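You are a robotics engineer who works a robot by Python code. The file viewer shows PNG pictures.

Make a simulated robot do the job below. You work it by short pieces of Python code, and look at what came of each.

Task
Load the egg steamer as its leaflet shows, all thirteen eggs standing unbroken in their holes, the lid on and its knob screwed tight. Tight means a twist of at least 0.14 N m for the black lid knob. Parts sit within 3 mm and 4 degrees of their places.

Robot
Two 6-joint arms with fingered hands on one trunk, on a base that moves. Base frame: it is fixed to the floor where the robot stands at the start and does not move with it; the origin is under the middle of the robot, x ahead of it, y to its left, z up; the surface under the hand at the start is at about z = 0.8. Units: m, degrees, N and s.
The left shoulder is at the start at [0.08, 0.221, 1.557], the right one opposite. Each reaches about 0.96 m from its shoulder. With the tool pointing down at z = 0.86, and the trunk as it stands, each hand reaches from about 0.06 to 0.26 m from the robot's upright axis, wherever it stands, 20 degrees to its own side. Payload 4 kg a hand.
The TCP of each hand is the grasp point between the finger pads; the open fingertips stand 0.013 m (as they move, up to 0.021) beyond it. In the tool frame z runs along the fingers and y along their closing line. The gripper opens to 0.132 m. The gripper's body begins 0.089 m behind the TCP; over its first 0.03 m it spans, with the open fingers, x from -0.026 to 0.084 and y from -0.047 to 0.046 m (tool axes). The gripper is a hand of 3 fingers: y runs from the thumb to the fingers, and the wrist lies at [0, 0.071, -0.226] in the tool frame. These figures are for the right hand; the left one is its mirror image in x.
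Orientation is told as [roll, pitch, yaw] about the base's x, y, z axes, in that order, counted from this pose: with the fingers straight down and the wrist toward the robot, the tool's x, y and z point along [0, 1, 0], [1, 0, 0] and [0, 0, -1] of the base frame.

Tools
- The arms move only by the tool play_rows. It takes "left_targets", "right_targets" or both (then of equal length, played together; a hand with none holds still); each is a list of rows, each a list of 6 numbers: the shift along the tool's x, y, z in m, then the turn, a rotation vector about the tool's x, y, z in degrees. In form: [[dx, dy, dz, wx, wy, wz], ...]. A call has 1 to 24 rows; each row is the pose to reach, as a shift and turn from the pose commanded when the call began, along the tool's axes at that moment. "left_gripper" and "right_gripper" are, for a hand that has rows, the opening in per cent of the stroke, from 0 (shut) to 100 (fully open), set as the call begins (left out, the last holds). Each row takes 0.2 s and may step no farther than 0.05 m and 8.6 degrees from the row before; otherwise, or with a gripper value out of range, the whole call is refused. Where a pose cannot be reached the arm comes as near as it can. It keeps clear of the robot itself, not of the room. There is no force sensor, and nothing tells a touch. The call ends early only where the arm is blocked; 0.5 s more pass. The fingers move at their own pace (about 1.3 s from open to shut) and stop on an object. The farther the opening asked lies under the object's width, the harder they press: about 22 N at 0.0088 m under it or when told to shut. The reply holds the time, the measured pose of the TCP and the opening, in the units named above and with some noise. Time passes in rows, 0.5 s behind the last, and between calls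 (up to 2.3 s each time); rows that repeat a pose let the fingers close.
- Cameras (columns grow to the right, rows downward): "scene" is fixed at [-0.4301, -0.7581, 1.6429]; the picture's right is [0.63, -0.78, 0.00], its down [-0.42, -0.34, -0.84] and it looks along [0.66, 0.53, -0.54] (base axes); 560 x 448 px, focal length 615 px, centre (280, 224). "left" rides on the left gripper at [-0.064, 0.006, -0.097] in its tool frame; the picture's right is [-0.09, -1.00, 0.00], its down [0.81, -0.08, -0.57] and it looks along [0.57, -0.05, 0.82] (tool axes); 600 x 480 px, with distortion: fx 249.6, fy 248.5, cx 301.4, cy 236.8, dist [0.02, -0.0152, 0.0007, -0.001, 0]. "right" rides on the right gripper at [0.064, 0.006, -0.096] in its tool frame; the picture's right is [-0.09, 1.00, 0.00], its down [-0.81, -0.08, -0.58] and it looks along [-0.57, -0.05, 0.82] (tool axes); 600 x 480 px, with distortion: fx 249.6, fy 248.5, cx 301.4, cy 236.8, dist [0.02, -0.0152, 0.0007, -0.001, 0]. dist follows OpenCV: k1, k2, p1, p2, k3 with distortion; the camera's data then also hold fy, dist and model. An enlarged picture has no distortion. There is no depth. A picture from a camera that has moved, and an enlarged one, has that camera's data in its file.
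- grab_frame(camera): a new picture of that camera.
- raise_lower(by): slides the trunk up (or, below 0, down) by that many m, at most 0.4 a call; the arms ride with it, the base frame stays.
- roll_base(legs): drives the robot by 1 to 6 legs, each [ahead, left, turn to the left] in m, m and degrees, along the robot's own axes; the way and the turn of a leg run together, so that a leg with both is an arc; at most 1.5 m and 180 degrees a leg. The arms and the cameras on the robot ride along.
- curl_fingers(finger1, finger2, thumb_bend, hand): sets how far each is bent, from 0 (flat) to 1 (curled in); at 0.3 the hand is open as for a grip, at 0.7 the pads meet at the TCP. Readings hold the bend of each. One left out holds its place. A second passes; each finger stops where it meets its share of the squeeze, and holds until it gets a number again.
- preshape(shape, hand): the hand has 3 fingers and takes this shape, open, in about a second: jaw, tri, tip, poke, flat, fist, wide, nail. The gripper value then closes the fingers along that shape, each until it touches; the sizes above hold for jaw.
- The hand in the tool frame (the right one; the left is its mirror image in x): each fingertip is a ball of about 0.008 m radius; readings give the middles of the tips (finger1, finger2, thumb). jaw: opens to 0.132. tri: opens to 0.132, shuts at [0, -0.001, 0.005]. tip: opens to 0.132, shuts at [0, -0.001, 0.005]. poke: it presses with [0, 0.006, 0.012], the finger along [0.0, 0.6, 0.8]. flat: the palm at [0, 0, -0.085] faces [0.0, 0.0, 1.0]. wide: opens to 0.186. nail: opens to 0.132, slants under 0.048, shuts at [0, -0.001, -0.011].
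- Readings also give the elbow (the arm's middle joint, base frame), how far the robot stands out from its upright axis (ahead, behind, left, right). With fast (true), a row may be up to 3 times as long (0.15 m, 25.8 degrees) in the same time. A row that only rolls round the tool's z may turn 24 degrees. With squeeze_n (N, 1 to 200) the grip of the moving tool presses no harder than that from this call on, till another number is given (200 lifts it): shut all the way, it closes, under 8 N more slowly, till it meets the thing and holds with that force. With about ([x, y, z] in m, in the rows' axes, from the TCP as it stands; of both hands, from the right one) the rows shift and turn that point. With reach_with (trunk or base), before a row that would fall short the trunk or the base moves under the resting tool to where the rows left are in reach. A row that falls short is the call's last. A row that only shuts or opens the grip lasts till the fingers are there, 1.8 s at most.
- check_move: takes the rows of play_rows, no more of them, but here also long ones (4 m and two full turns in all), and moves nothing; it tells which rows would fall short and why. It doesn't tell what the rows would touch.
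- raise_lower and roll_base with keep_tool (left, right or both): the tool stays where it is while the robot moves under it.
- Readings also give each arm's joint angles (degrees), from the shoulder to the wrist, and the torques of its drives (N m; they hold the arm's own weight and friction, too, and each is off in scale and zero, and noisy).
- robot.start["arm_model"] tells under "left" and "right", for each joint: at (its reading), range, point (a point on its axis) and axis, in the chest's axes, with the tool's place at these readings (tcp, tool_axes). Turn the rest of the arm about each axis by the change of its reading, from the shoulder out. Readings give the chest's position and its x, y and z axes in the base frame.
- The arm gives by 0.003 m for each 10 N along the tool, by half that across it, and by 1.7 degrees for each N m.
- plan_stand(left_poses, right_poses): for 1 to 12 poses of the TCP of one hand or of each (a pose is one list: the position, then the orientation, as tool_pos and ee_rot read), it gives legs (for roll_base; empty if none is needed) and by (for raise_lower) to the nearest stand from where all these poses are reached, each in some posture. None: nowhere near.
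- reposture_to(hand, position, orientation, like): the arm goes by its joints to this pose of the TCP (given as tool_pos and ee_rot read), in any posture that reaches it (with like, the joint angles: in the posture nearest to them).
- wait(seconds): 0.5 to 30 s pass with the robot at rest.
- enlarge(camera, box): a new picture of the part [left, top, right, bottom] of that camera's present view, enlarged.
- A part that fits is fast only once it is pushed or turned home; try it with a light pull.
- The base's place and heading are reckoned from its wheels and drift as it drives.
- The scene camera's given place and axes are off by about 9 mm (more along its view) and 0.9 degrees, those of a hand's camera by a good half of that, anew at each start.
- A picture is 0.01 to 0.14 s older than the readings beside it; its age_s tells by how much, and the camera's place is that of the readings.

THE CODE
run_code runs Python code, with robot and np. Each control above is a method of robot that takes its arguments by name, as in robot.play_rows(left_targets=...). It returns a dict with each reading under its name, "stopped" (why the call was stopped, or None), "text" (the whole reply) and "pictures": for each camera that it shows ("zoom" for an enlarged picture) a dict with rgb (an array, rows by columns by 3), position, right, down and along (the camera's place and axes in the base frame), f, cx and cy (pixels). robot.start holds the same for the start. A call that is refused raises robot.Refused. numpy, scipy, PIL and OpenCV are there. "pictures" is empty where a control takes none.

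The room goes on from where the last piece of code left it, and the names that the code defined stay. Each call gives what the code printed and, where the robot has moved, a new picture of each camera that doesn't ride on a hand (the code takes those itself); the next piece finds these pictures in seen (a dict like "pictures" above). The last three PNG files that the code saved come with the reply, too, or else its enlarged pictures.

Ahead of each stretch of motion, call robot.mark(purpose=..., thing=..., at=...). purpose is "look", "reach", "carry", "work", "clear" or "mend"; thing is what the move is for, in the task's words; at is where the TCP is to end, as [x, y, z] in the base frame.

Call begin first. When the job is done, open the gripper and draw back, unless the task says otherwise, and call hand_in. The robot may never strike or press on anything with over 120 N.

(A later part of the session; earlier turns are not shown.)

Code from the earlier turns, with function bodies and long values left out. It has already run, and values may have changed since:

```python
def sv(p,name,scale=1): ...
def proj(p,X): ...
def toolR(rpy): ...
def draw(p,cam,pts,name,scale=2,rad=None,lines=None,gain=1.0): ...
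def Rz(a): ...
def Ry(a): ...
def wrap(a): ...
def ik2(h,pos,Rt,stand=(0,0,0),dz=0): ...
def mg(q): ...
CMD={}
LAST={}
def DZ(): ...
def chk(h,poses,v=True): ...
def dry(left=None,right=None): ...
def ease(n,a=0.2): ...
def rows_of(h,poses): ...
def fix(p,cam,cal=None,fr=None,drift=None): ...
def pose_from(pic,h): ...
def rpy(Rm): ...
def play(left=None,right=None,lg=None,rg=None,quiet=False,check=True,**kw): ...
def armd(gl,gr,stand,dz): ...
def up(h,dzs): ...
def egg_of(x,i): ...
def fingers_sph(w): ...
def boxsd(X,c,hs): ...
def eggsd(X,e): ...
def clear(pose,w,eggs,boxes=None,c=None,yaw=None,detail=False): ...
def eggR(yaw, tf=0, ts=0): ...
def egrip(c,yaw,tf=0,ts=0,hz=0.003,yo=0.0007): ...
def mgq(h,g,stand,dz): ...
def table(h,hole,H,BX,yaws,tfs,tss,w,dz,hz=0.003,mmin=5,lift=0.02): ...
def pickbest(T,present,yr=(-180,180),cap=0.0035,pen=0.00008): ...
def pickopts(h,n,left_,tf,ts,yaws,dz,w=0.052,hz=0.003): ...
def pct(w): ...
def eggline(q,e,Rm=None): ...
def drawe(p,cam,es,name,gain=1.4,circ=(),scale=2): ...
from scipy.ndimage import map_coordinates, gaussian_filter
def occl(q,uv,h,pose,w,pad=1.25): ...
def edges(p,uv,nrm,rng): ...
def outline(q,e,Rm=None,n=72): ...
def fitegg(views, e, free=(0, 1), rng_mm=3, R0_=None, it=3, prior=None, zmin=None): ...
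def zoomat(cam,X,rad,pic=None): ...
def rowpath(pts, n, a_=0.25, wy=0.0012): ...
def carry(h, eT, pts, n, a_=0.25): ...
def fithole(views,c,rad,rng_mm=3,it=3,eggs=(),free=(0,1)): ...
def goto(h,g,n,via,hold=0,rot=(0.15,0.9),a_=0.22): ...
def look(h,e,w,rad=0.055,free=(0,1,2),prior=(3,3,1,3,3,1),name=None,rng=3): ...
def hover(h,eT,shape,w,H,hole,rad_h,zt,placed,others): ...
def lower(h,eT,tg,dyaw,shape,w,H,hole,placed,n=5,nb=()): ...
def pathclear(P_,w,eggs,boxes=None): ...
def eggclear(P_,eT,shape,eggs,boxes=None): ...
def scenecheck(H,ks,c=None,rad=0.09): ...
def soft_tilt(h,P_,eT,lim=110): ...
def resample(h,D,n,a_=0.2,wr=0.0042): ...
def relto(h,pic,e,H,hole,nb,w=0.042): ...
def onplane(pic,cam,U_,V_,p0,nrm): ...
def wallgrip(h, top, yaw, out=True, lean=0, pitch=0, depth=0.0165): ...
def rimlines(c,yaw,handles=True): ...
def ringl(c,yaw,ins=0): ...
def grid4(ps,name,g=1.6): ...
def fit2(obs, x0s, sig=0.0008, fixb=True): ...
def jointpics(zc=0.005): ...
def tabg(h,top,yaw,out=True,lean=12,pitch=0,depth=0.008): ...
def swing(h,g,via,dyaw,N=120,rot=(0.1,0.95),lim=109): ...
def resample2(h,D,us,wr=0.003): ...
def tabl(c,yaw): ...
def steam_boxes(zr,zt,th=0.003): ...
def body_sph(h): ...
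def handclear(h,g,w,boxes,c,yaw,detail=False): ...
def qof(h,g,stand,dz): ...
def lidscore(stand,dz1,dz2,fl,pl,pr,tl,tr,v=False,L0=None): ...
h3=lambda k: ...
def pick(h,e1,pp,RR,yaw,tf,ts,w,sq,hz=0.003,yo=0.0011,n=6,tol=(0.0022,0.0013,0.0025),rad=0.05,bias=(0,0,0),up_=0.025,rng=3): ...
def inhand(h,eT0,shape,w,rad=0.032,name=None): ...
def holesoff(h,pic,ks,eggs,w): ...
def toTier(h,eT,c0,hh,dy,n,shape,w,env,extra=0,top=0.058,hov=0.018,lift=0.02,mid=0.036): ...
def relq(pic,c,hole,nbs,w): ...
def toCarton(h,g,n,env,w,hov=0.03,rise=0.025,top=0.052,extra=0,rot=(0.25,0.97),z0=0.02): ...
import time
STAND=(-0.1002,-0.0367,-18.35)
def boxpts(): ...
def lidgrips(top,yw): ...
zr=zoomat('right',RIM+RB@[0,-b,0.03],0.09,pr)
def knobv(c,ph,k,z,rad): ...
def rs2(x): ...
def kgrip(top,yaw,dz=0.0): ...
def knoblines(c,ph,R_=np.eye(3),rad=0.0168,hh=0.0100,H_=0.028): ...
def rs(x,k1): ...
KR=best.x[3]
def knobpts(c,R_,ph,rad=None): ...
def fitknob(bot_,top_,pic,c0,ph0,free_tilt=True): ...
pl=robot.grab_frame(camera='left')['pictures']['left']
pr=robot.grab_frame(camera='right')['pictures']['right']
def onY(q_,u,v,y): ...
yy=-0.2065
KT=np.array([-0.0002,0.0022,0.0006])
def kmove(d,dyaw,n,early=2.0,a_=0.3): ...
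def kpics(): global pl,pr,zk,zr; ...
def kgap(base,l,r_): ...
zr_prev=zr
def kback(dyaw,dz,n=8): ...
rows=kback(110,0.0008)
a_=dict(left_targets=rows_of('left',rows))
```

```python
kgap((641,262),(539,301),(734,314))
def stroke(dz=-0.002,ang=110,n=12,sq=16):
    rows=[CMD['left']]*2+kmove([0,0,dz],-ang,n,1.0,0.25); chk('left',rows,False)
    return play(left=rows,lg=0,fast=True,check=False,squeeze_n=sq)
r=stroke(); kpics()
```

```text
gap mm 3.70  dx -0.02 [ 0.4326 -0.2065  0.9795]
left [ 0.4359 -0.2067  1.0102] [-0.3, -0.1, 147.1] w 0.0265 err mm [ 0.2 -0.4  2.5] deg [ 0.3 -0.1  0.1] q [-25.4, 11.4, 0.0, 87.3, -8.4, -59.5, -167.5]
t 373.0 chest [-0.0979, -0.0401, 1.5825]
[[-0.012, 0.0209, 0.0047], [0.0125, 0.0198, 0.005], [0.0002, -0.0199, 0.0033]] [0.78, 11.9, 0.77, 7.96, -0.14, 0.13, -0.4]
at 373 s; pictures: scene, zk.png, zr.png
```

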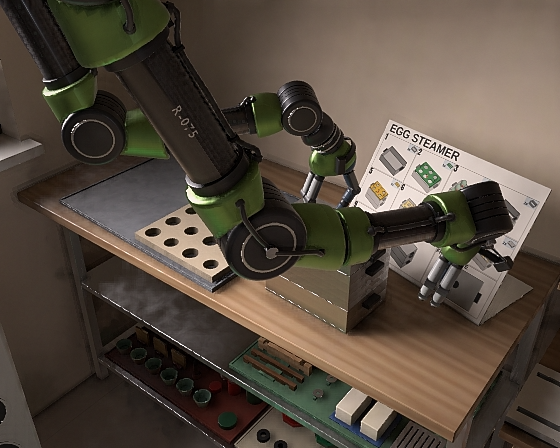

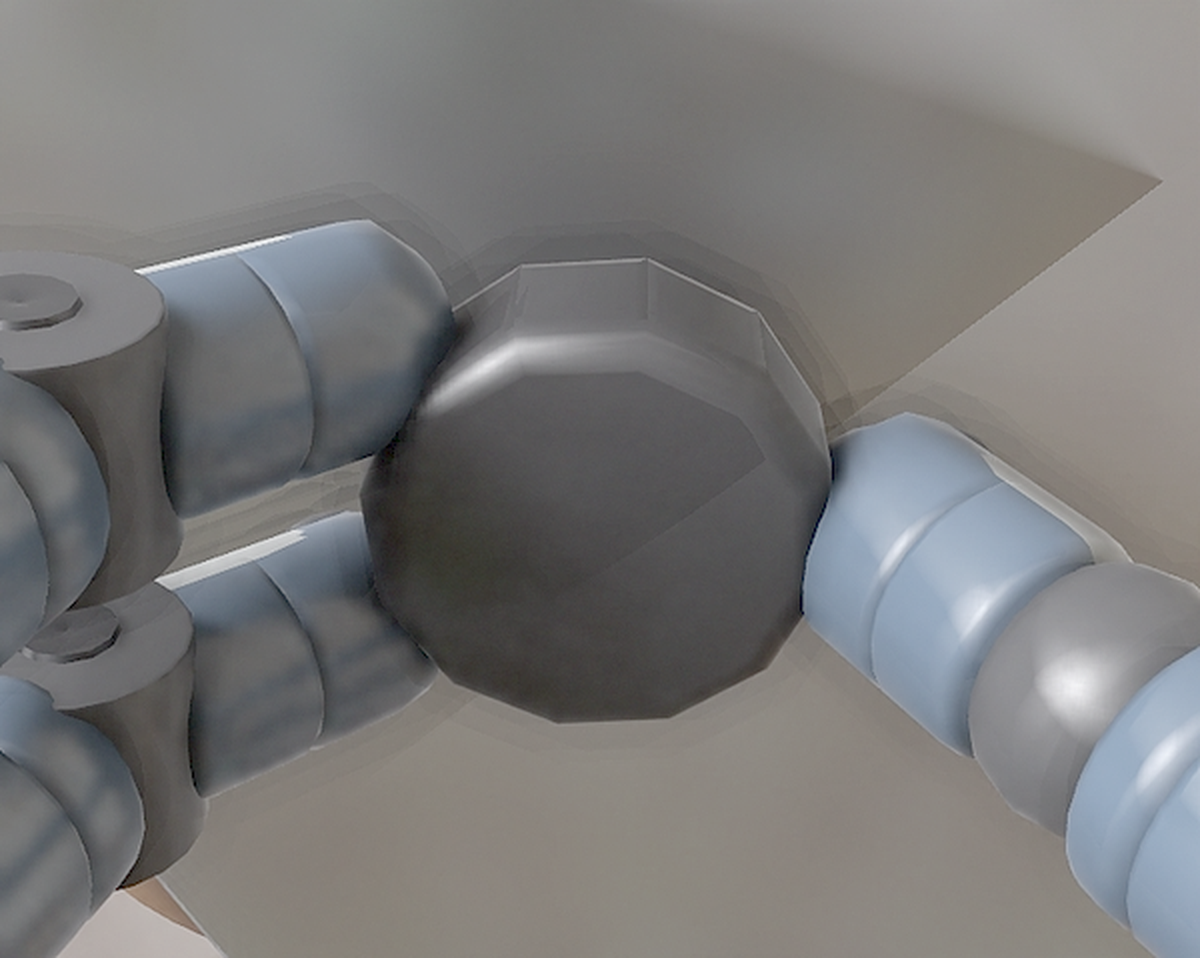

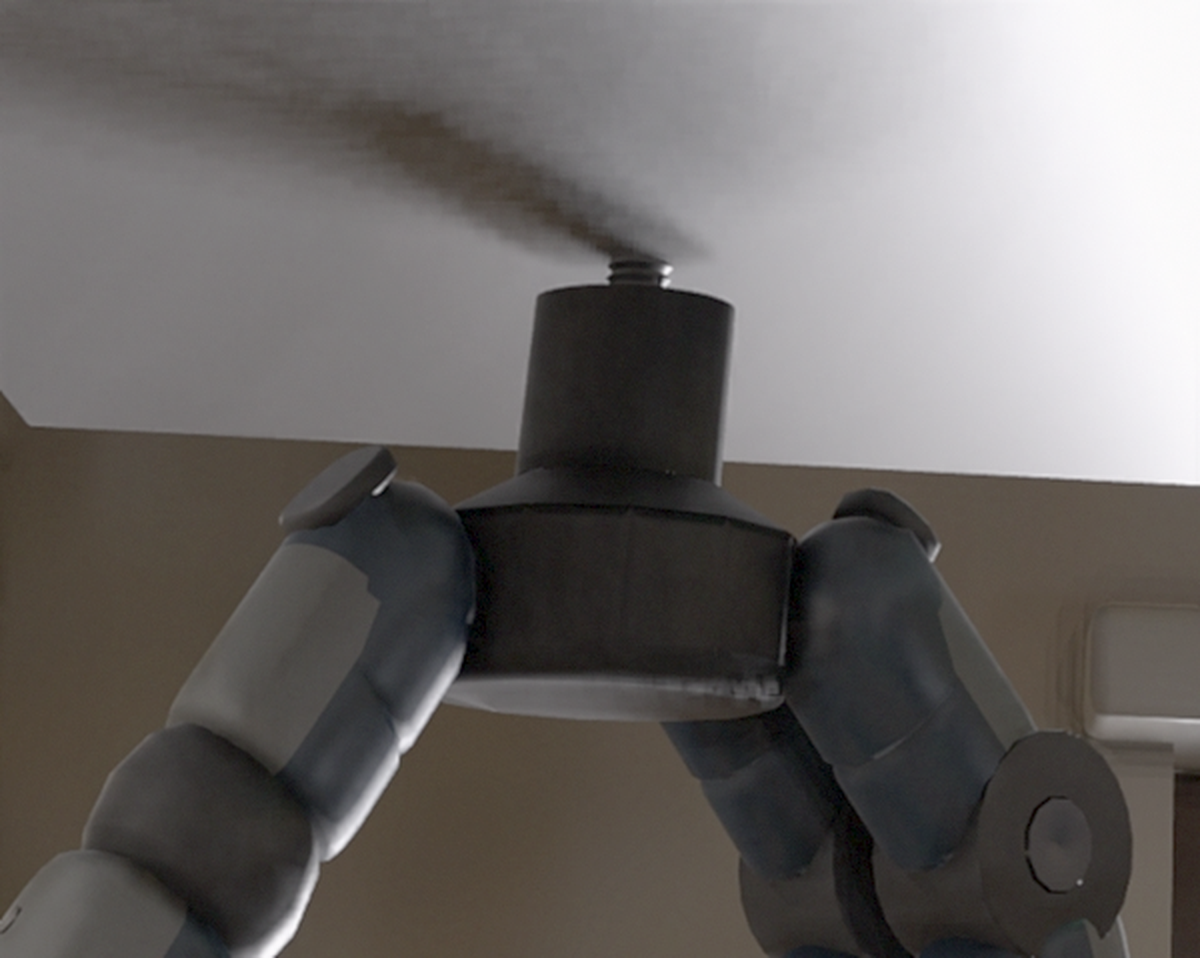

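```python
def kmeas(zr_,zk_=None):
    g=gaussian_filter(np.asarray(zr_['rgb']).astype(float).mean(2),0.7); q_=fix(zr_,'right')
    def edge(us,v0,v1,sgn):
        out=[]
        for u in us:
            c=g[v0:v1,u]; d=np.diff(c)*sgn; i=d.argmax(); j=np.arange(max(i-2,0),min(i+3,len(d))); out.append(v0+1+(j*d[j].clip(0)).sum()/d[j].clip(0).sum())
        return np.array(out)
    us=np.r_[np.arange(280,296),np.arange(340,356)]; e=edge(us,118,165,-1)   # stem's lower edge against the lid
    uf=np.r_[np.arange(40,120,4),np.arange(480,560,4)]; ef=edge(uf,195,260,-1)   # far edge of the lid
    ref=np.polyval(np.polyfit(uf,ef,1),317)
    print('stem edge px %.2f  far edge %.2f  diff %.2f px = %.2f mm'%(e.mean(),ref,ref-e.mean(),(ref-e.mean())/6.33))
kmeas(zr_prev); kmeas(zr)
def kphase(zk_,pl_):
    pm,Rm_=pose_from(pl_,'left'); q_=fix(zk_,'left'); c0=pm+Rm_@KT; g=gaussian_filter(255*(np.asarray(zk_['rgb']).astype(float).mean(2)/255)**0.6,1.0); gy,gx=np.gradient(g)
    cam=(q_['position']-c0)[:2]; az=np.degrees(np.arctan2(cam[1],cam[0]))
    def score(x):
        s=0
        for k in range(12):
            mid=x[2]+30*k+15; rel=abs(wrap(mid-az))
            if 42<rel<130: continue
            z=-0.010 if rel<90 else 0
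            A_=proj(q_,np.array([knobv(c0+[x[0],x[1],x[3]],x[2],k+j,z,KR) for j in (0,1)])); t=np.linspace(0.1,0.9,14)[:,None]; Pp=A_[0]*(1-t)+A_[1]*t
            n=np.array([-(A_[1]-A_[0])[1],(A_[1]-A_[0])[0]]); n/=np.linalg.norm(n)
            s+=abs(map_coordinates(gx,[Pp[:,1]-.5,Pp[:,0]-.5],order=1)*n[0]+map_coordinates(gy,[Pp[:,1]-.5,Pp[:,0]-.5],order=1)*n[1]).mean()
        return -s
    from scipy.optimize import minimize
    cands=sorted(((score([dx,dy,ph,dz]),dx,dy,ph,dz) for ph in range(0,30,3) for dx in np.arange(-0.0012,0.0013,0.0004) for dy in np.arange(-0.0012,0.0013,0.0004) for dz in (-0.001,0,0.001)))[:4]
    bst=min((minimize(lambda y:score([y[0]*1e-3,y[1]*1e-3,y[2]*4,y[3]*1e-3]),[c[1]*1e3,c[2]*1e3,c[3]/4,c[4]*1e3],method='Nelder-Mead',options=dict(initial_simplex=np.array([c[1]*1e3,c[2]*1e3,c[3]/4,c[4]*1e3])+np.r_[np.zeros((1,4)),np.eye(4)*0.3])) for c in cands),key=lambda s:s.fun)
    ph=bst.x[2]*4; yw=rpy(Rm_)[2]
    print('phase world %.1f  in hand %.1f  offset in tool mm'%(ph%30,(ph-yw)%30),np.round(Rm_.T@bst.x[[0,1,3]],1),'score %.1f'%-bst.fun); return ph%30,(ph-yw)%30
t0=time.time(); kphase(zk,pl); print(time.time()-t0)
```

```text
stem edge px 148.13  far edge 228.17  diff 80.04 px = 12.64 mm
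stem edge px 144.60  far edge 228.31  diff 83.71 px = 13.22 mm
phase world 20.8  in hand 23.8  offset in tool mm [-0.1 -0.2 -1.1] score 82.6
1.6382126808166504
at 373 s; pictures: none, as the robot has not moved
```

```python
kc=CMD['left'][0]+CMD['left'][1]@KT
u_=kc[:2]-(np.array(STAND[:2])+(Rz(STAND[2])@[0.081,0.221,0])[:2]); print('r0',np.linalg.norm(u_)); u_/=np.linalg.norm(u_)
for back in (0,0.02,0.03,0.035,0.04,0.045,0.05,0.07,0.10):
  for tilt in (0,5,8):
    st=(STAND[0]-u_[0]*back,STAND[1]-u_[1]*back,STAND[2]); ok=[];j6=[];el=[]
    for yw in range(-216,132,2):
        Rt=Rz(yw)@Ry(-tilt)@toolR([0,0,0]); o=ik2('left',kc-Rt@KT-[0,0,0.002],Rt,st,0.03)
        ok.append(bool(o) and mg(o[0])>2); j6.append(o[0][5] if o else np.nan); el.append(o[0][3] if o else np.nan)
    runs=''.join('1' if x else '0' for x in ok).split('0'); print(back,tilt,'longest',2*max(map(len,runs)),'j6 min %.0f elbow min %.0f'%(np.nanmin(j6),np.nanmin(el)),'unreach',int(np.isnan(j6).sum()))
```

```text
r0 0.5239970891761122
0 0 longest 118 j6 min -124 elbow min 48 unreach 0
0 5 longest 122 j6 min -123 elbow min 57 unreach 0
0 8 longest 122 j6 min -122 elbow min 62 unreach 0
0.02 0 longest 126 j6 min -119 elbow min 37 unreach 0
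0.02 5 longest 130 j6 min -120 elbow min 49 unreach 0
0.02 8 longest 130 j6 min -119 elbow min 55 unreach 0
0.03 0 longest 136 j6 min -116 elbow min 30 unreach 0
0.03 5 longest 134 j6 min -118 elbow min 45 unreach 0
0.03 8 longest 136 j6 min -118 elbow min 51 unreach 0
0.035 0 longest 148 j6 min -113 elbow min 25 unreach 0
0.035 5 longest 138 j6 min -117 elbow min 42 unreach 0
0.035 8 longest 138 j6 min -117 elbow min 49 unreach 0
0.04 0 longest 158 j6 min -111 elbow min 21 unreach 16
0.04 5 longest 144 j6 min -116 elbow min 39 unreach 0
0.04 8 longest 142 j6 min -116 elbow min 46 unreach 0
0.045 0 longest 144 j6 min -108 elbow min 21 unreach 29
0.045 5 longest 152 j6 min -114 elbow min 36 unreach 0
0.045 8 longest 150 j6 min -115 elbow min 44 unreach 0
0.05 0 longest 136 j6 min -106 elbow min 22 unreach 38
0.05 5 longest 344 j6 min -112 elbow min 32 unreach 0
0.05 8 longest 160 j6 min -114 elbow min 41 unreach 0
0.07 0 longest 112 j6 min -95 elbow min 21 unreach 62
0.07 5 longest 134 j6 min -101 elbow min 21 unreach 39
0.07 8 longest 344 j6 min -107 elbow min 26 unreach 0
0.1 0 longest 82 j6 min -79 elbow min 22 unreach 91
0.1 5 longest 88 j6 min -80 elbow min 21 unreach 85
0.1 8 longest 94 j6 min -82 elbow min 21 unreach 80
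at 373 s; pictures: none, as the robot has not moved
```

```python
rows=kback(95,0.0022,7); chk('left',rows)
r=play(left=rows,lg=pct(0.066),fast=True,check=False); kpics(); kmeas(zr); kphase(zk,pl)
d_=Rz(-STAND[2])@np.r_[-u_*0.06,0]; print('leg',d_)
st=(STAND[0]-u_[0]*0.06,STAND[1]-u_[1]*0.06,STAND[2])
for h in ('left','right'): print(h,np.round(qof(h,CMD[h],st,DZ())))
```

```text
left n 8 step [ 0.001 18.095] margins [4, 11, 29, 41, 31, 21, 13, 10]
left [ 0.4342 -0.2034  1.0116] [0.4, 0.1, -117.7] w 0.0635 err mm [-1.  -0.3  1.7] deg [-0.1 -0.4  0.3] q [-31.0, 26.0, 0.0, 66.4, -38.6, -105.3, -74.5]
t 376.2 chest [-0.0974, -0.0398, 1.5825]
[[-0.0115, 0.0398, 0.0052], [0.012, 0.04, 0.0053], [0.0001, -0.0416, 0.0035]] [-1.07, 18.19, 0.51, 7.95, -0.08, -0.16, -0.08]
stem edge px 144.03  far edge 227.20  diff 83.17 px = 13.14 mm
phase world 20.9  in hand 18.7  offset in tool mm [0.6 0.1 0.5] score 67.9
leg [-0.0548  0.0243  0.    ]
left [-30.  40.   0.  43. -37. -97. -70.]
right [ 14.  32.   0.  47.  44. -59. 129.]
at 376 s; pictures: scene, zk.png, zr.png
```

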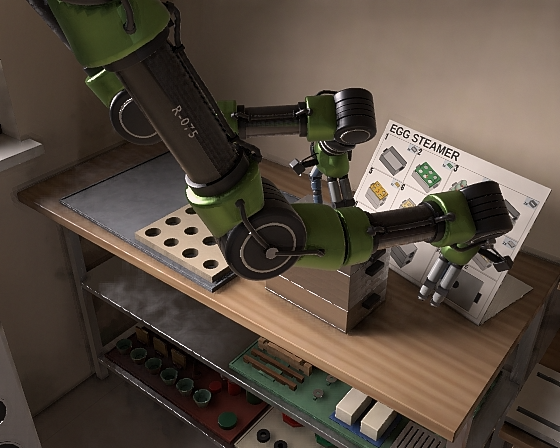

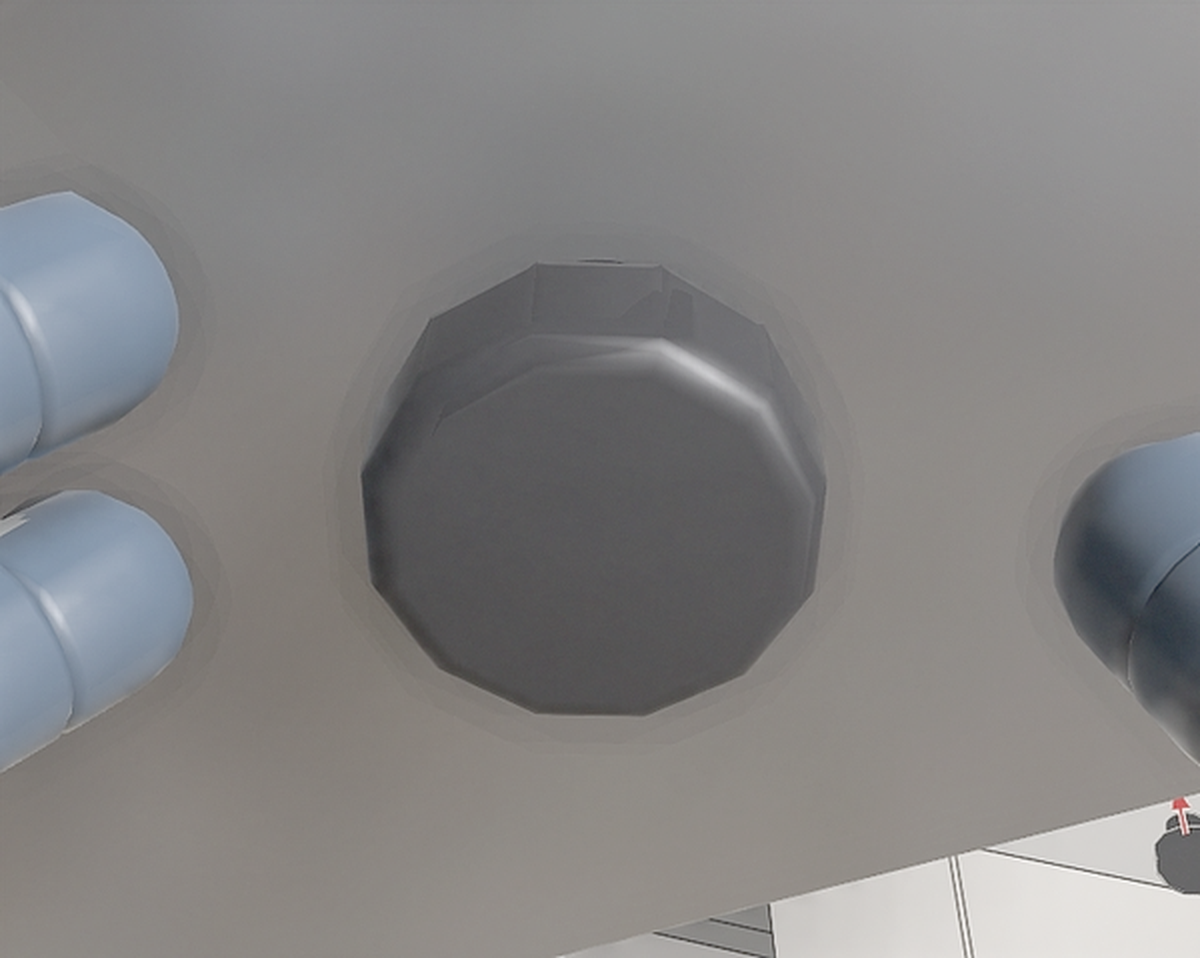

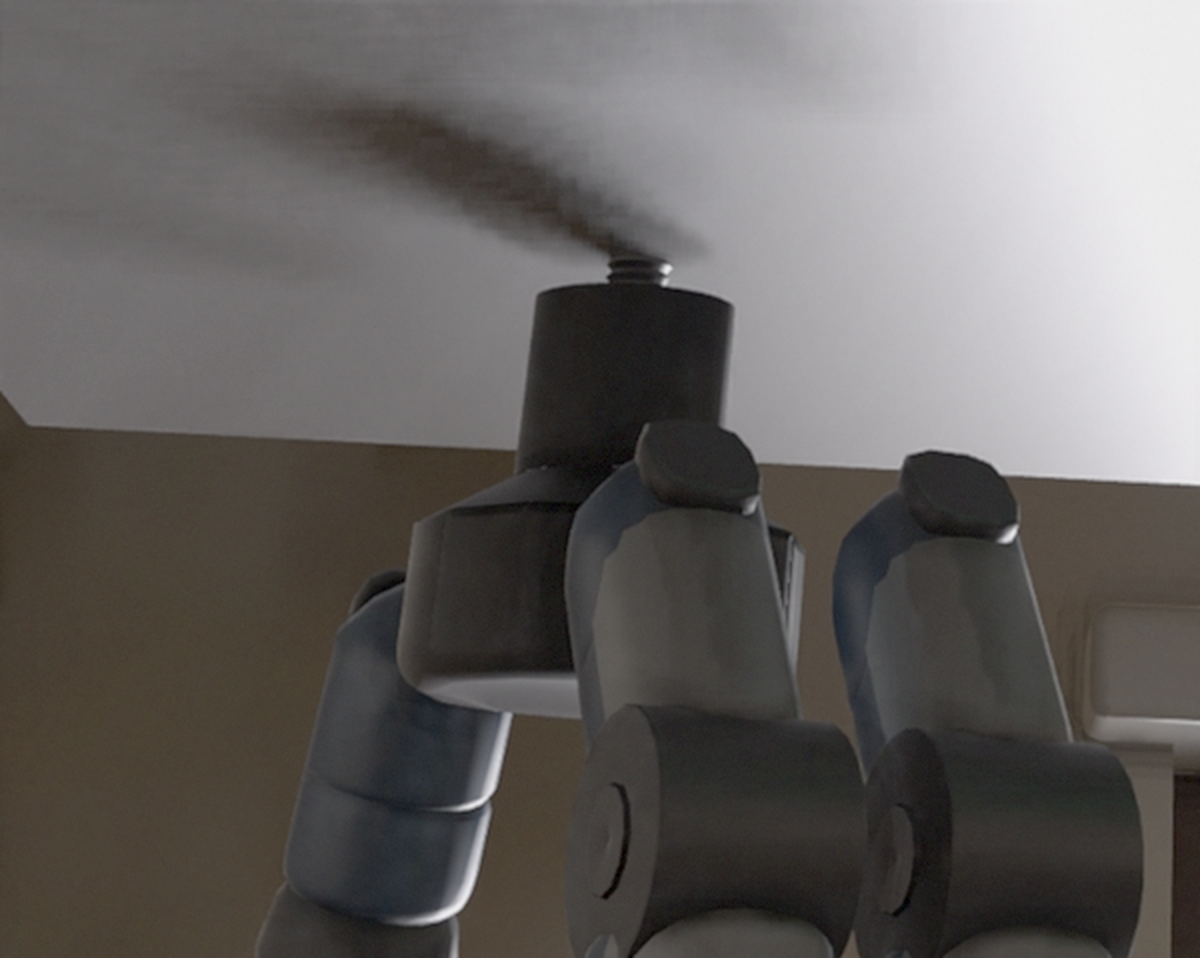

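```python
r=robot.roll_base(legs=[[float(d_[0]),float(d_[1]),0.0]],keep_tool='both')
print(r['text']); LAST.clear(); LAST.update({k:v for k,v in r.items() if k!='pictures'})
kpics(); kmeas(zr); kphase(zk,pl)
```

```text
clock: 378.2
left_tool_pos: [0.4381, -0.2058, 1.0105]
left_ee_rot: [0.0, 0.2, -118.0]
left_width: 0.0635
left_shape: wide
left_bend: [0.51, 0.51, 0.5]
left_fingertips: [[-0.0115, 0.0398, 0.0052], [0.012, 0.04, 0.0053], [0.0001, -0.0416, 0.0035]]
left_joint angles: [-30.3, 39.2, 0.0, 44.1, -37.6, -97.7, -69.4]
left_joint torques: [-1.09, 20.72, 0.83, 8.07, -0.24, -0.17, -0.16]
left_elbow: [0.1771, -0.0125, 1.3182]
right_tool_pos: [0.4072, -0.4587, 0.967]
right_ee_rot: [-15.5, 3.0, -172.1]
right_width: 0.0552
right_shape: wide
right_bend: [0.53, 0.53, 0.53]
right_fingertips: [[0.0115, 0.0367, 0.0049], [-0.0118, 0.0366, 0.0059], [0.0002, -0.0375, 0.0052]]
right_joint angles: [13.8, 30.1, 0.0, 50.6, 43.5, -60.0, 129.5]
right_joint torques: [0.56, 17.42, 0.28, 6.88, 0.49, 0.06, 0.02]
right_elbow: [0.0507, -0.351, 1.2772]
trunk travel left (down, up): [-0.835, 0.005]
robot x, y, heading: [-0.1437, 0.0038, -18.4]
stands out: [0.74, 0.29, 0.316, 0.422]
chest position: [-0.1377, -0.0031, 1.583]
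chest axes: [[0.9489, -0.3154, -0.0043], [0.3154, 0.949, 0.0017], [0.0035, -0.0029, 1.0]]
[[-0.0115, 0.0398, 0.0052], [0.012, 0.04, 0.0053], [0.0001, -0.0416, 0.0035]] [-1.09, 20.72, 0.83, 8.07, -0.24, -0.17, -0.16]
stem edge px 136.84  far edge 219.29  diff 82.46 px = 13.03 mm
phase world 20.3  in hand 18.3  offset in tool mm [-1.2 -0.4  1.1] score 48.4
at 378 s; pictures: scene, zk.png, zr.png
```

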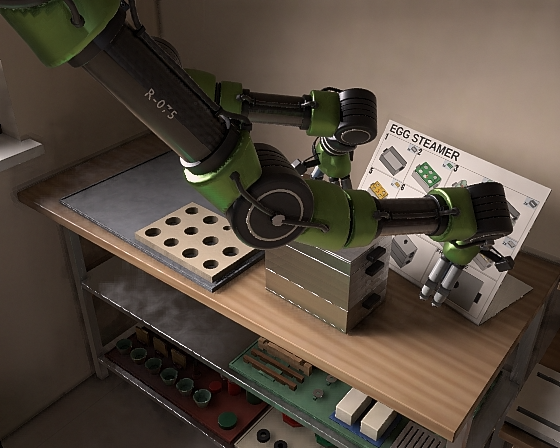

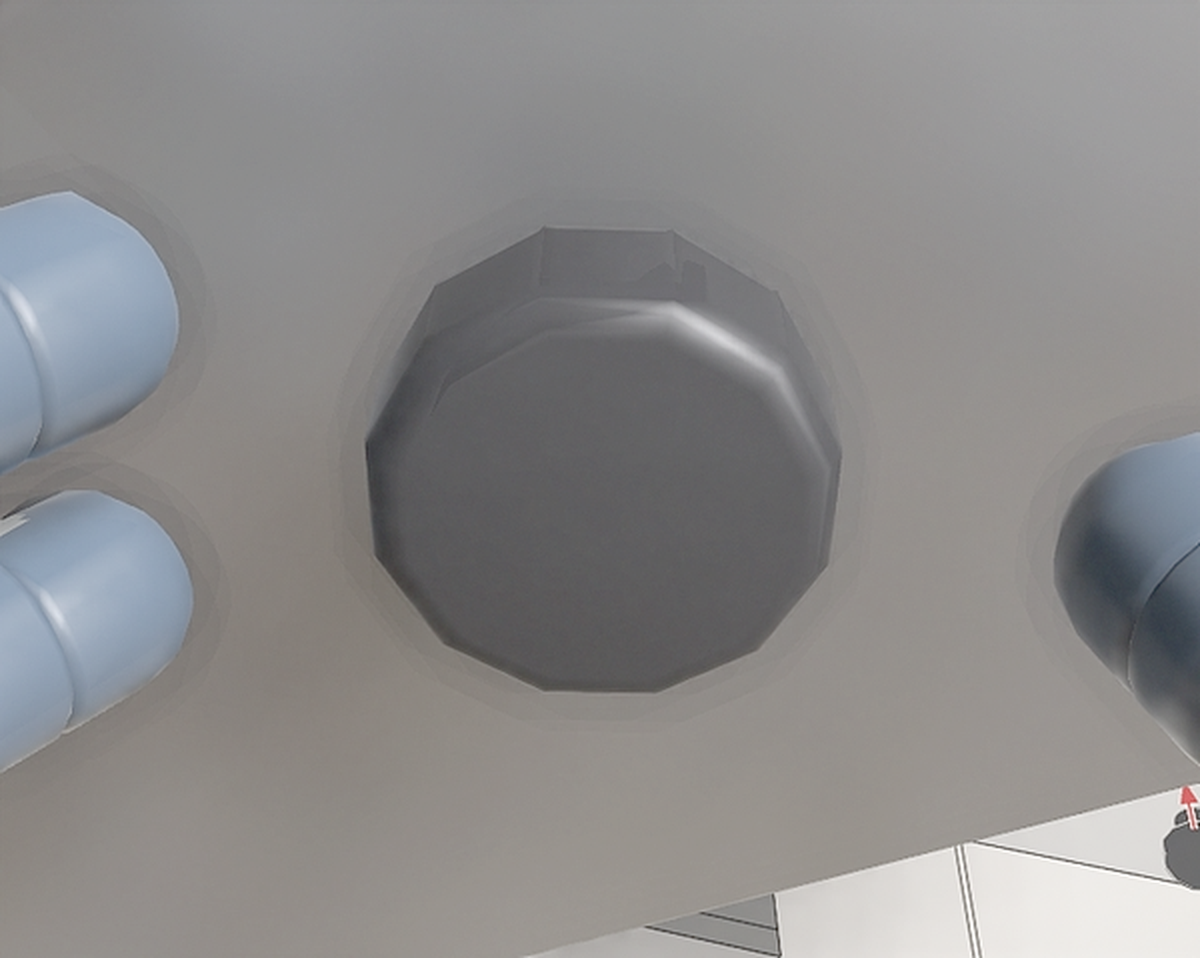

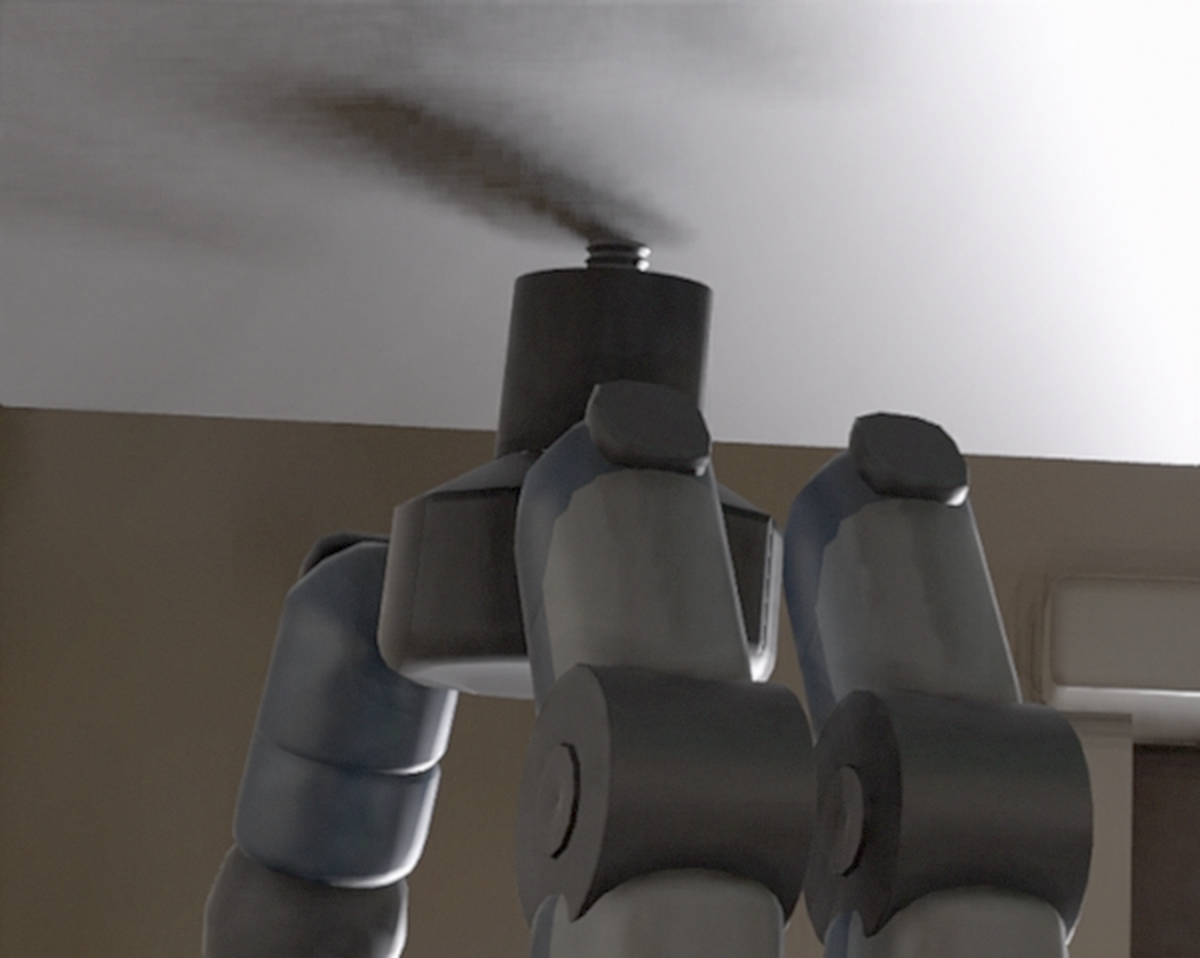

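```python
STAND=(-0.1414,0.0025,-18.35)
print(np.round(qof('left',CMD['left'],STAND,DZ()),1),LAST['left_joint angles'])
pm,Rm_=pose_from(pl,'left')
x5=fitknob({0:(437,286),-1:(544,227),-2:(672,230),-3:(779,291)},{-4:(842,454),-5:(830,568),-6:(758,651),-7:(656,692),-8:(545,690),-9:(444,642),-10:(374,556),-11:(365,444)},zk,pm+Rm_@KT,20,False)
print('knob ring in tool',np.round(Rm_.T@(x5[:3]-pm)*1000,1),'phase',x5[5]%30)
# knob head middle, in commanded coordinates
KC=CMD['left'][0]+(x5[:3]-pm)-[0,0,0.005]; print('KC',KC)
KM=np.array([-0.0002,0.0022,0.0050])  # where the head's middle lies in the tool when gripped
def kpose(yw,tilt,c=None):
    Rt=Rz(yw)@Ry(-tilt)@toolR([0,0,0]); return ((KC if c is None else c)-Rt@KM,Rt)
for tilt in (5,6,7,8):
    for dzk in (0,-0.004):
        Q=[qof('left',kpose(yw,tilt,KC+[0,0,dzk]),STAND,DZ()) for yw in range(-214,128,2)]
        if any(q is None for q in Q): print(tilt,dzk,'unreach'); continue
        Q=np.array(Q); print(tilt,dzk,'j6 min %.1f elbow min %.1f j7 %.1f %.1f'%(Q[:,5].min(),Q[:,3].min(),Q[0,6],Q[-1,6]))
```

```text
[-30.1  38.9   0.   44.5 -37.3 -97.7 -69.9] [-30.3, 39.2, 0.0, 44.1, -37.6, -97.7, -69.4]
knob [  0.4346  -0.2044   1.0097   0.0042  -0.0055 -39.2134] rms px 2.1
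knob ring in tool [-2.9  1.9 -0.3] phase 20.786599373271507
KC [ 0.4317 -0.2034  1.0051]
5 0 j6 min -113.4 elbow min 32.9 j7 -169.4 165.6
5 -0.004 j6 min -112.2 elbow min 31.2 j7 -169.3 165.4
6 0 j6 min -114.0 elbow min 36.2 j7 -169.5 165.8
6 -0.004 j6 min -112.9 elbow min 34.7 j7 -169.5 165.7
7 0 j6 min -114.4 elbow min 39.1 j7 -169.7 166.0
7 -0.004 j6 min -113.4 elbow min 37.7 j7 -169.6 165.9
8 0 j6 min -114.6 elbow min 41.7 j7 -169.8 166.1
8 -0.004 j6 min -113.7 elbow min 40.4 j7 -169.7 166.0
at 378 s; pictures: none, as the robot has not moved
```

```python
for tilt in (2,3,3.5,4):
    for dzk in (0.001,0,-0.004):
        Q=[qof('left',kpose(yw,tilt,KC+[0,0,dzk]),STAND,DZ()) for yw in range(-214,128,2)]
        if any(q is None for q in Q): print(tilt,dzk,'unreach'); continue
        Q=np.array(Q); print(tilt,dzk,'j6 min %.1f elbow min %.1f j7 %.1f %.1f'%(Q[:,5].min(),Q[:,3].min(),Q[0,6],Q[-1,6]))
TL=4.0; Y0=127.0
n=16; us=ease(n,0.2); c0=CMD['left'][0]+CMD['left'][1]@KM
rows=[kpose(-118+(Y0+118)*u,TL*min(1,u*5),c0+(KC+[0,0,0.0005]-c0)*min(1,u*5)) for u in us]
chk('left',rows); dry(rows); print(min(armd(p,CMD['right'],STAND,DZ()) for p in rows))
Q=np.array([qof('left',p,STAND,DZ()) for p in rows]); print(np.round(Q))
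```

```text
2 0.001 unreach
2 0 unreach
2 -0.004 unreach
3 0.001 j6 min -111.3 elbow min 24.6 j7 -169.1 165.1
3 0 j6 min -110.9 elbow min 23.8 j7 -169.1 165.1
3 -0.004 unreach
3.5 0.001 j6 min -112.1 elbow min 27.3 j7 -169.2 165.3
3.5 0 j6 min -111.7 elbow min 26.7 j7 -169.1 165.2
3.5 -0.004 j6 min -110.1 elbow min 24.0 j7 -169.1 165.1
4 0.001 j6 min -112.8 elbow min 29.5 j7 -169.2 165.4
4 0 j6 min -112.4 elbow min 29.0 j7 -169.2 165.3
4 -0.004 j6 min -111.0 elbow min 26.8 j7 -169.1 165.2
left n 16 step [ 0.002 19.142] margins [16, 13, 9, 4, 3, 3, 4, 7, 13, 21, 31, 40, 37, 20, 9, 5]
every row is in reach
left fingertips at the last pose, as now bent (base frame): [[0.42, -0.167, 1.009], [0.401, -0.182, 1.009], [0.459, -0.239, 1.005]]
0.26218058230341995
[[ -30.   40.    0.   43.  -36.  -99.  -67.]
 [ -29.   42.    0.   40.  -33. -102.  -60.]
 [ -28.   44.    0.   35.  -27. -106.  -46.]
 [ -26.   45.    0.   33.  -17. -111.  -29.]
 [ -25.   47.    0.   30.   -6. -112.  -10.]
 [ -23.   47.    0.   30.    5. -112.    8.]
 [ -22.   45.    0.   34.   16. -111.   27.]
 [ -21.   42.    0.   40.   25. -108.   46.]
 [ -20.   38.    0.   46.   32. -102.   64.]
 [ -19.   35.    0.   53.   35.  -94.   81.]
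 [ -19.   31.    0.   59.   35.  -84.   98.]
 [ -20.   28.    0.   64.   32.  -75.  115.]
 [ -21.   26.    0.   68.   25.  -67.  135.]
 [ -22.   24.    0.   69.   16.  -62.  152.]
 [ -23.   24.    0.   70.   10.  -60.  163.]
 [ -23.   24.    0.   70.    8.  -59.  167.]]
at 378 s; pictures: scene
```

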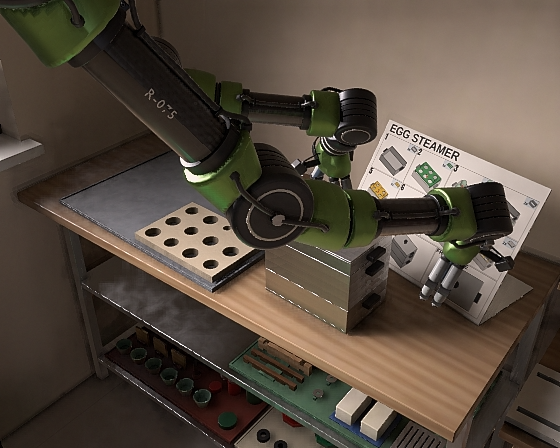

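```python
Y0=125.8
rows=[kpose(-118+(Y0+118)*u,TL*min(1,u*5),c0+(KC+[0,0,0.0003]-c0)*min(1,u*5)) for u in us]
r=play(left=rows,lg=pct(0.052),fast=True,check=False)
def kphase(zk_,pl_,rng=0.003):
    pm,Rm_=pose_from(pl_,'left'); q_=fix(zk_,'left'); c0=pm+Rm_@KM+[0,0,0.005]; im=255*(np.asarray(zk_['rgb']).astype(float).mean(2)/255)**0.6
    GG={s:np.gradient(gaussian_filter(im,s)) for s in (1.0,3.0)}
    cam=(q_['position']-c0)[:2]; az=np.degrees(np.arctan2(cam[1],cam[0])); t=np.linspace(0.1,0.9,10)[None,:,None]
    def score(x,s):
        gy,gx=GG[s]; an=x[2]+30*np.arange(12); rel=abs((an+15-az+180)%360-180); k=(rel<42)|(rel>130); an=np.radians(an[k]); z=np.where(rel[k]<90,-0.010,0)
        A_,B_=[proj(q_,c0+[x[0],x[1],x[3]]+np.c_[KR*np.cos(an+j),KR*np.sin(an+j),z]) for j in (0,np.pi/6)]
        Pp=A_[:,None]*(1-t)+B_[:,None]*t; n=np.c_[-(B_-A_)[:,1],(B_-A_)[:,0]]; n/=np.linalg.norm(n,axis=1)[:,None]; co=[Pp[...,1]-.5,Pp[...,0]-.5]
        return -np.sqrt(abs(map_coordinates(gx,co,order=1)*n[:,:1]+map_coordinates(gy,co,order=1)*n[:,1:])).mean()
    from scipy.optimize import minimize
    gr_=np.arange(-rng,rng+1e-6,0.0005)
    cands=sorted(((score([dx,dy,ph,0],3.0),dx,dy,ph,0) for ph in range(0,30,5) for dx in gr_ for dy in gr_))[:4]; res=[]
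    for c in cands:
        y=np.array([c[1]*1e3,c[2]*1e3,c[3]/4,0.])
        for s in (3.0,1.0):
            o=minimize(lambda y:score([y[0]*1e-3,y[1]*1e-3,y[2]*4,y[3]*1e-3],s),y,method='Nelder-Mead',options=dict(initial_simplex=y+np.r_[np.zeros((1,4)),np.diag([.3,.3,.4,.8])])); y=o.x
        res.append(o)
    bst=min(res,key=lambda s:s.fun); ph=bst.x[2]*4; yw=rpy(Rm_)[2]; off=bst.x[[0,1,3]]
    print('phase world %.1f  in hand %.1f  offset mm world'%(ph%30,(ph-yw)%30),np.round(off,1),'tool',np.round(Rm_.T@off,1),'score %.2f'%-bst.fun)
    draw(zk_,'left',[],'zk.png',gain=2.0,lines=knoblines(c0+off*1e-3,ph,rad=KR)[:2]); return ph%30,off*1e-3
kpics(); kmeas(zr); ph_,off_=kphase(zk,pl)
```

```text
left [ 0.4338 -0.2076  1.0119] [0.0, -3.7, 126.1] w 0.0513 err mm [ 0.7 -2.   1.6] deg [-0.2 -0.2  0.3] q [-22.8, 23.1, 0.0, 71.8, 8.8, -59.3, 165.1]
t 381.9 chest [-0.14, -0.0007, 1.5826]
[[-0.0122, 0.0333, 0.0048], [0.0116, 0.0341, 0.0057], [-0.0006, -0.0335, 0.0041]] [-0.76, 16.84, 0.72, 8.97, 0.3, 0.59, -0.06]
stem edge px 144.51  far edge 228.66  diff 84.15 px = 13.29 mm
phase world 0.2  in hand 24.2  offset mm world [ 2.4 -0.6 -0.7] tool [-1.6 -1.9  0.6] score 2.79
at 382 s; pictures: scene, zr.png, zk.png
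```

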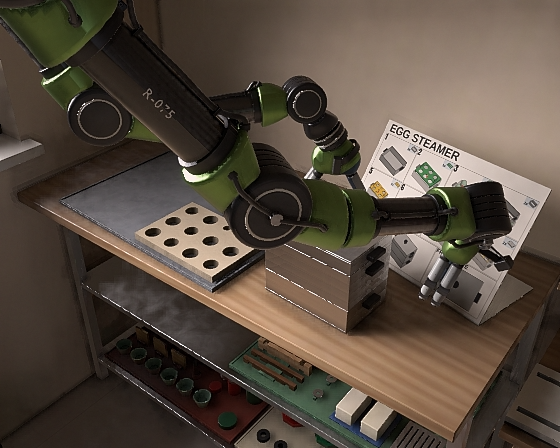

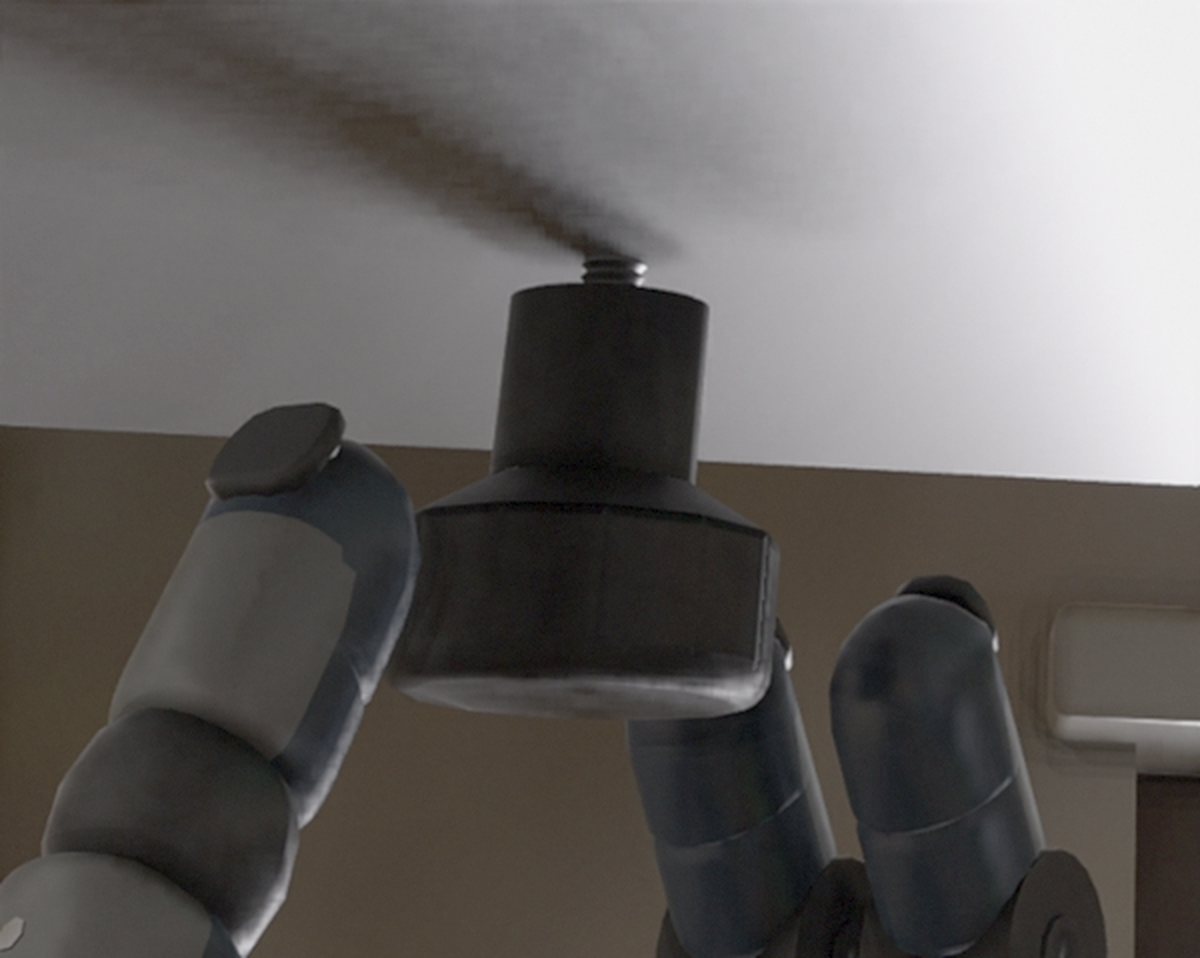

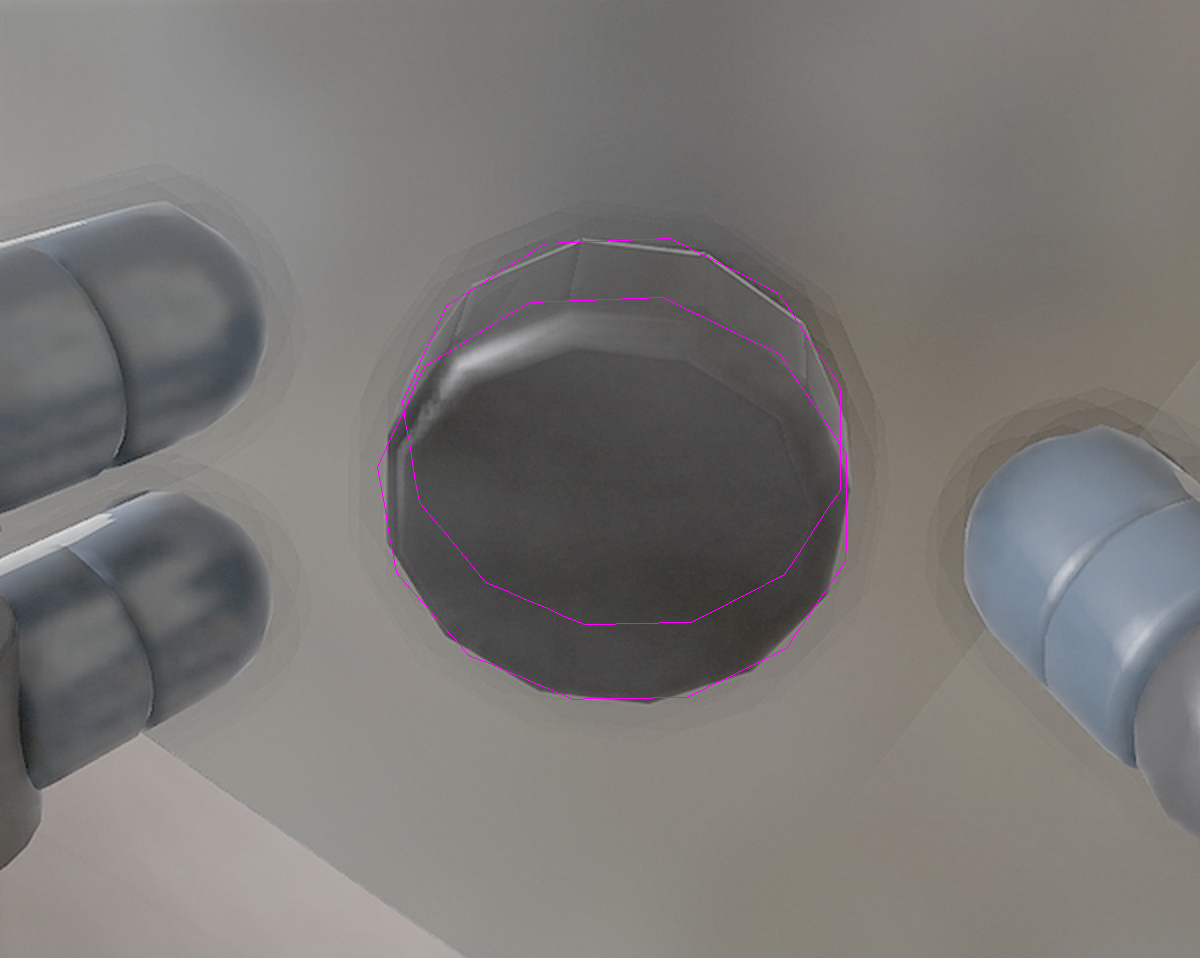

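```python
KC=KC+[0.0023,-0.0009,-0.0009]
def turnrows(y0,y1,n,z0,z1,a_=0.22): return [kpose(y0+(y1-y0)*u,TL,KC+[0,0,z0+(z1-z0)*u]) for u in ease(n,a_)]
rows=[kpose(Y0,TL)]*3+turnrows(Y0,Y0-165,17,0,-0.0008); chk('left',rows); dry(rows)
r=play(left=rows,lg=0,fast=True,check=False,squeeze_n=16)
kpics(); kmeas(zr); ph_,off_=kphase(zk,pl)
```

```text
left n 20 step [ 0.003 12.443] margins [7, 7, 7, 9, 15, 25, 38, 43, 37, 31, 25, 19, 15, 10, 7, 5, 4, 4, 4, 4]
every row is in reach
left fingertips at the last pose, as now bent (base frame): [[0.452, -0.234, 1.007], [0.468, -0.216, 1.006], [0.408, -0.183, 1.003]]
left [ 0.4324 -0.2054  1.0089] [0.0, -4.0, -39.4] w 0.0259 err mm [ 0.2 -2.9  0.6] deg [-0.  -0.  -0.2] q [-23.7, 51.6, 0.0, 21.1, 1.6, -108.5, 2.6]
t 386.4 chest [-0.1389, -0.0021, 1.5823]
[[-0.0121, 0.0193, 0.0043], [0.0128, 0.02, 0.0041], [-0.0002, -0.0213, 0.0024]] [0.42, 21.37, 0.65, 6.73, -0.43, -0.3, 0.09]
stem edge px 143.34  far edge 229.47  diff 86.13 px = 13.61 mm
phase world 21.5  in hand 1.0  offset mm world [-0.2  1.6  0.7] tool [ 1.1 -1.1 -0.8] score 4.61
at 386 s; pictures: scene, zr.png, zk.png
```

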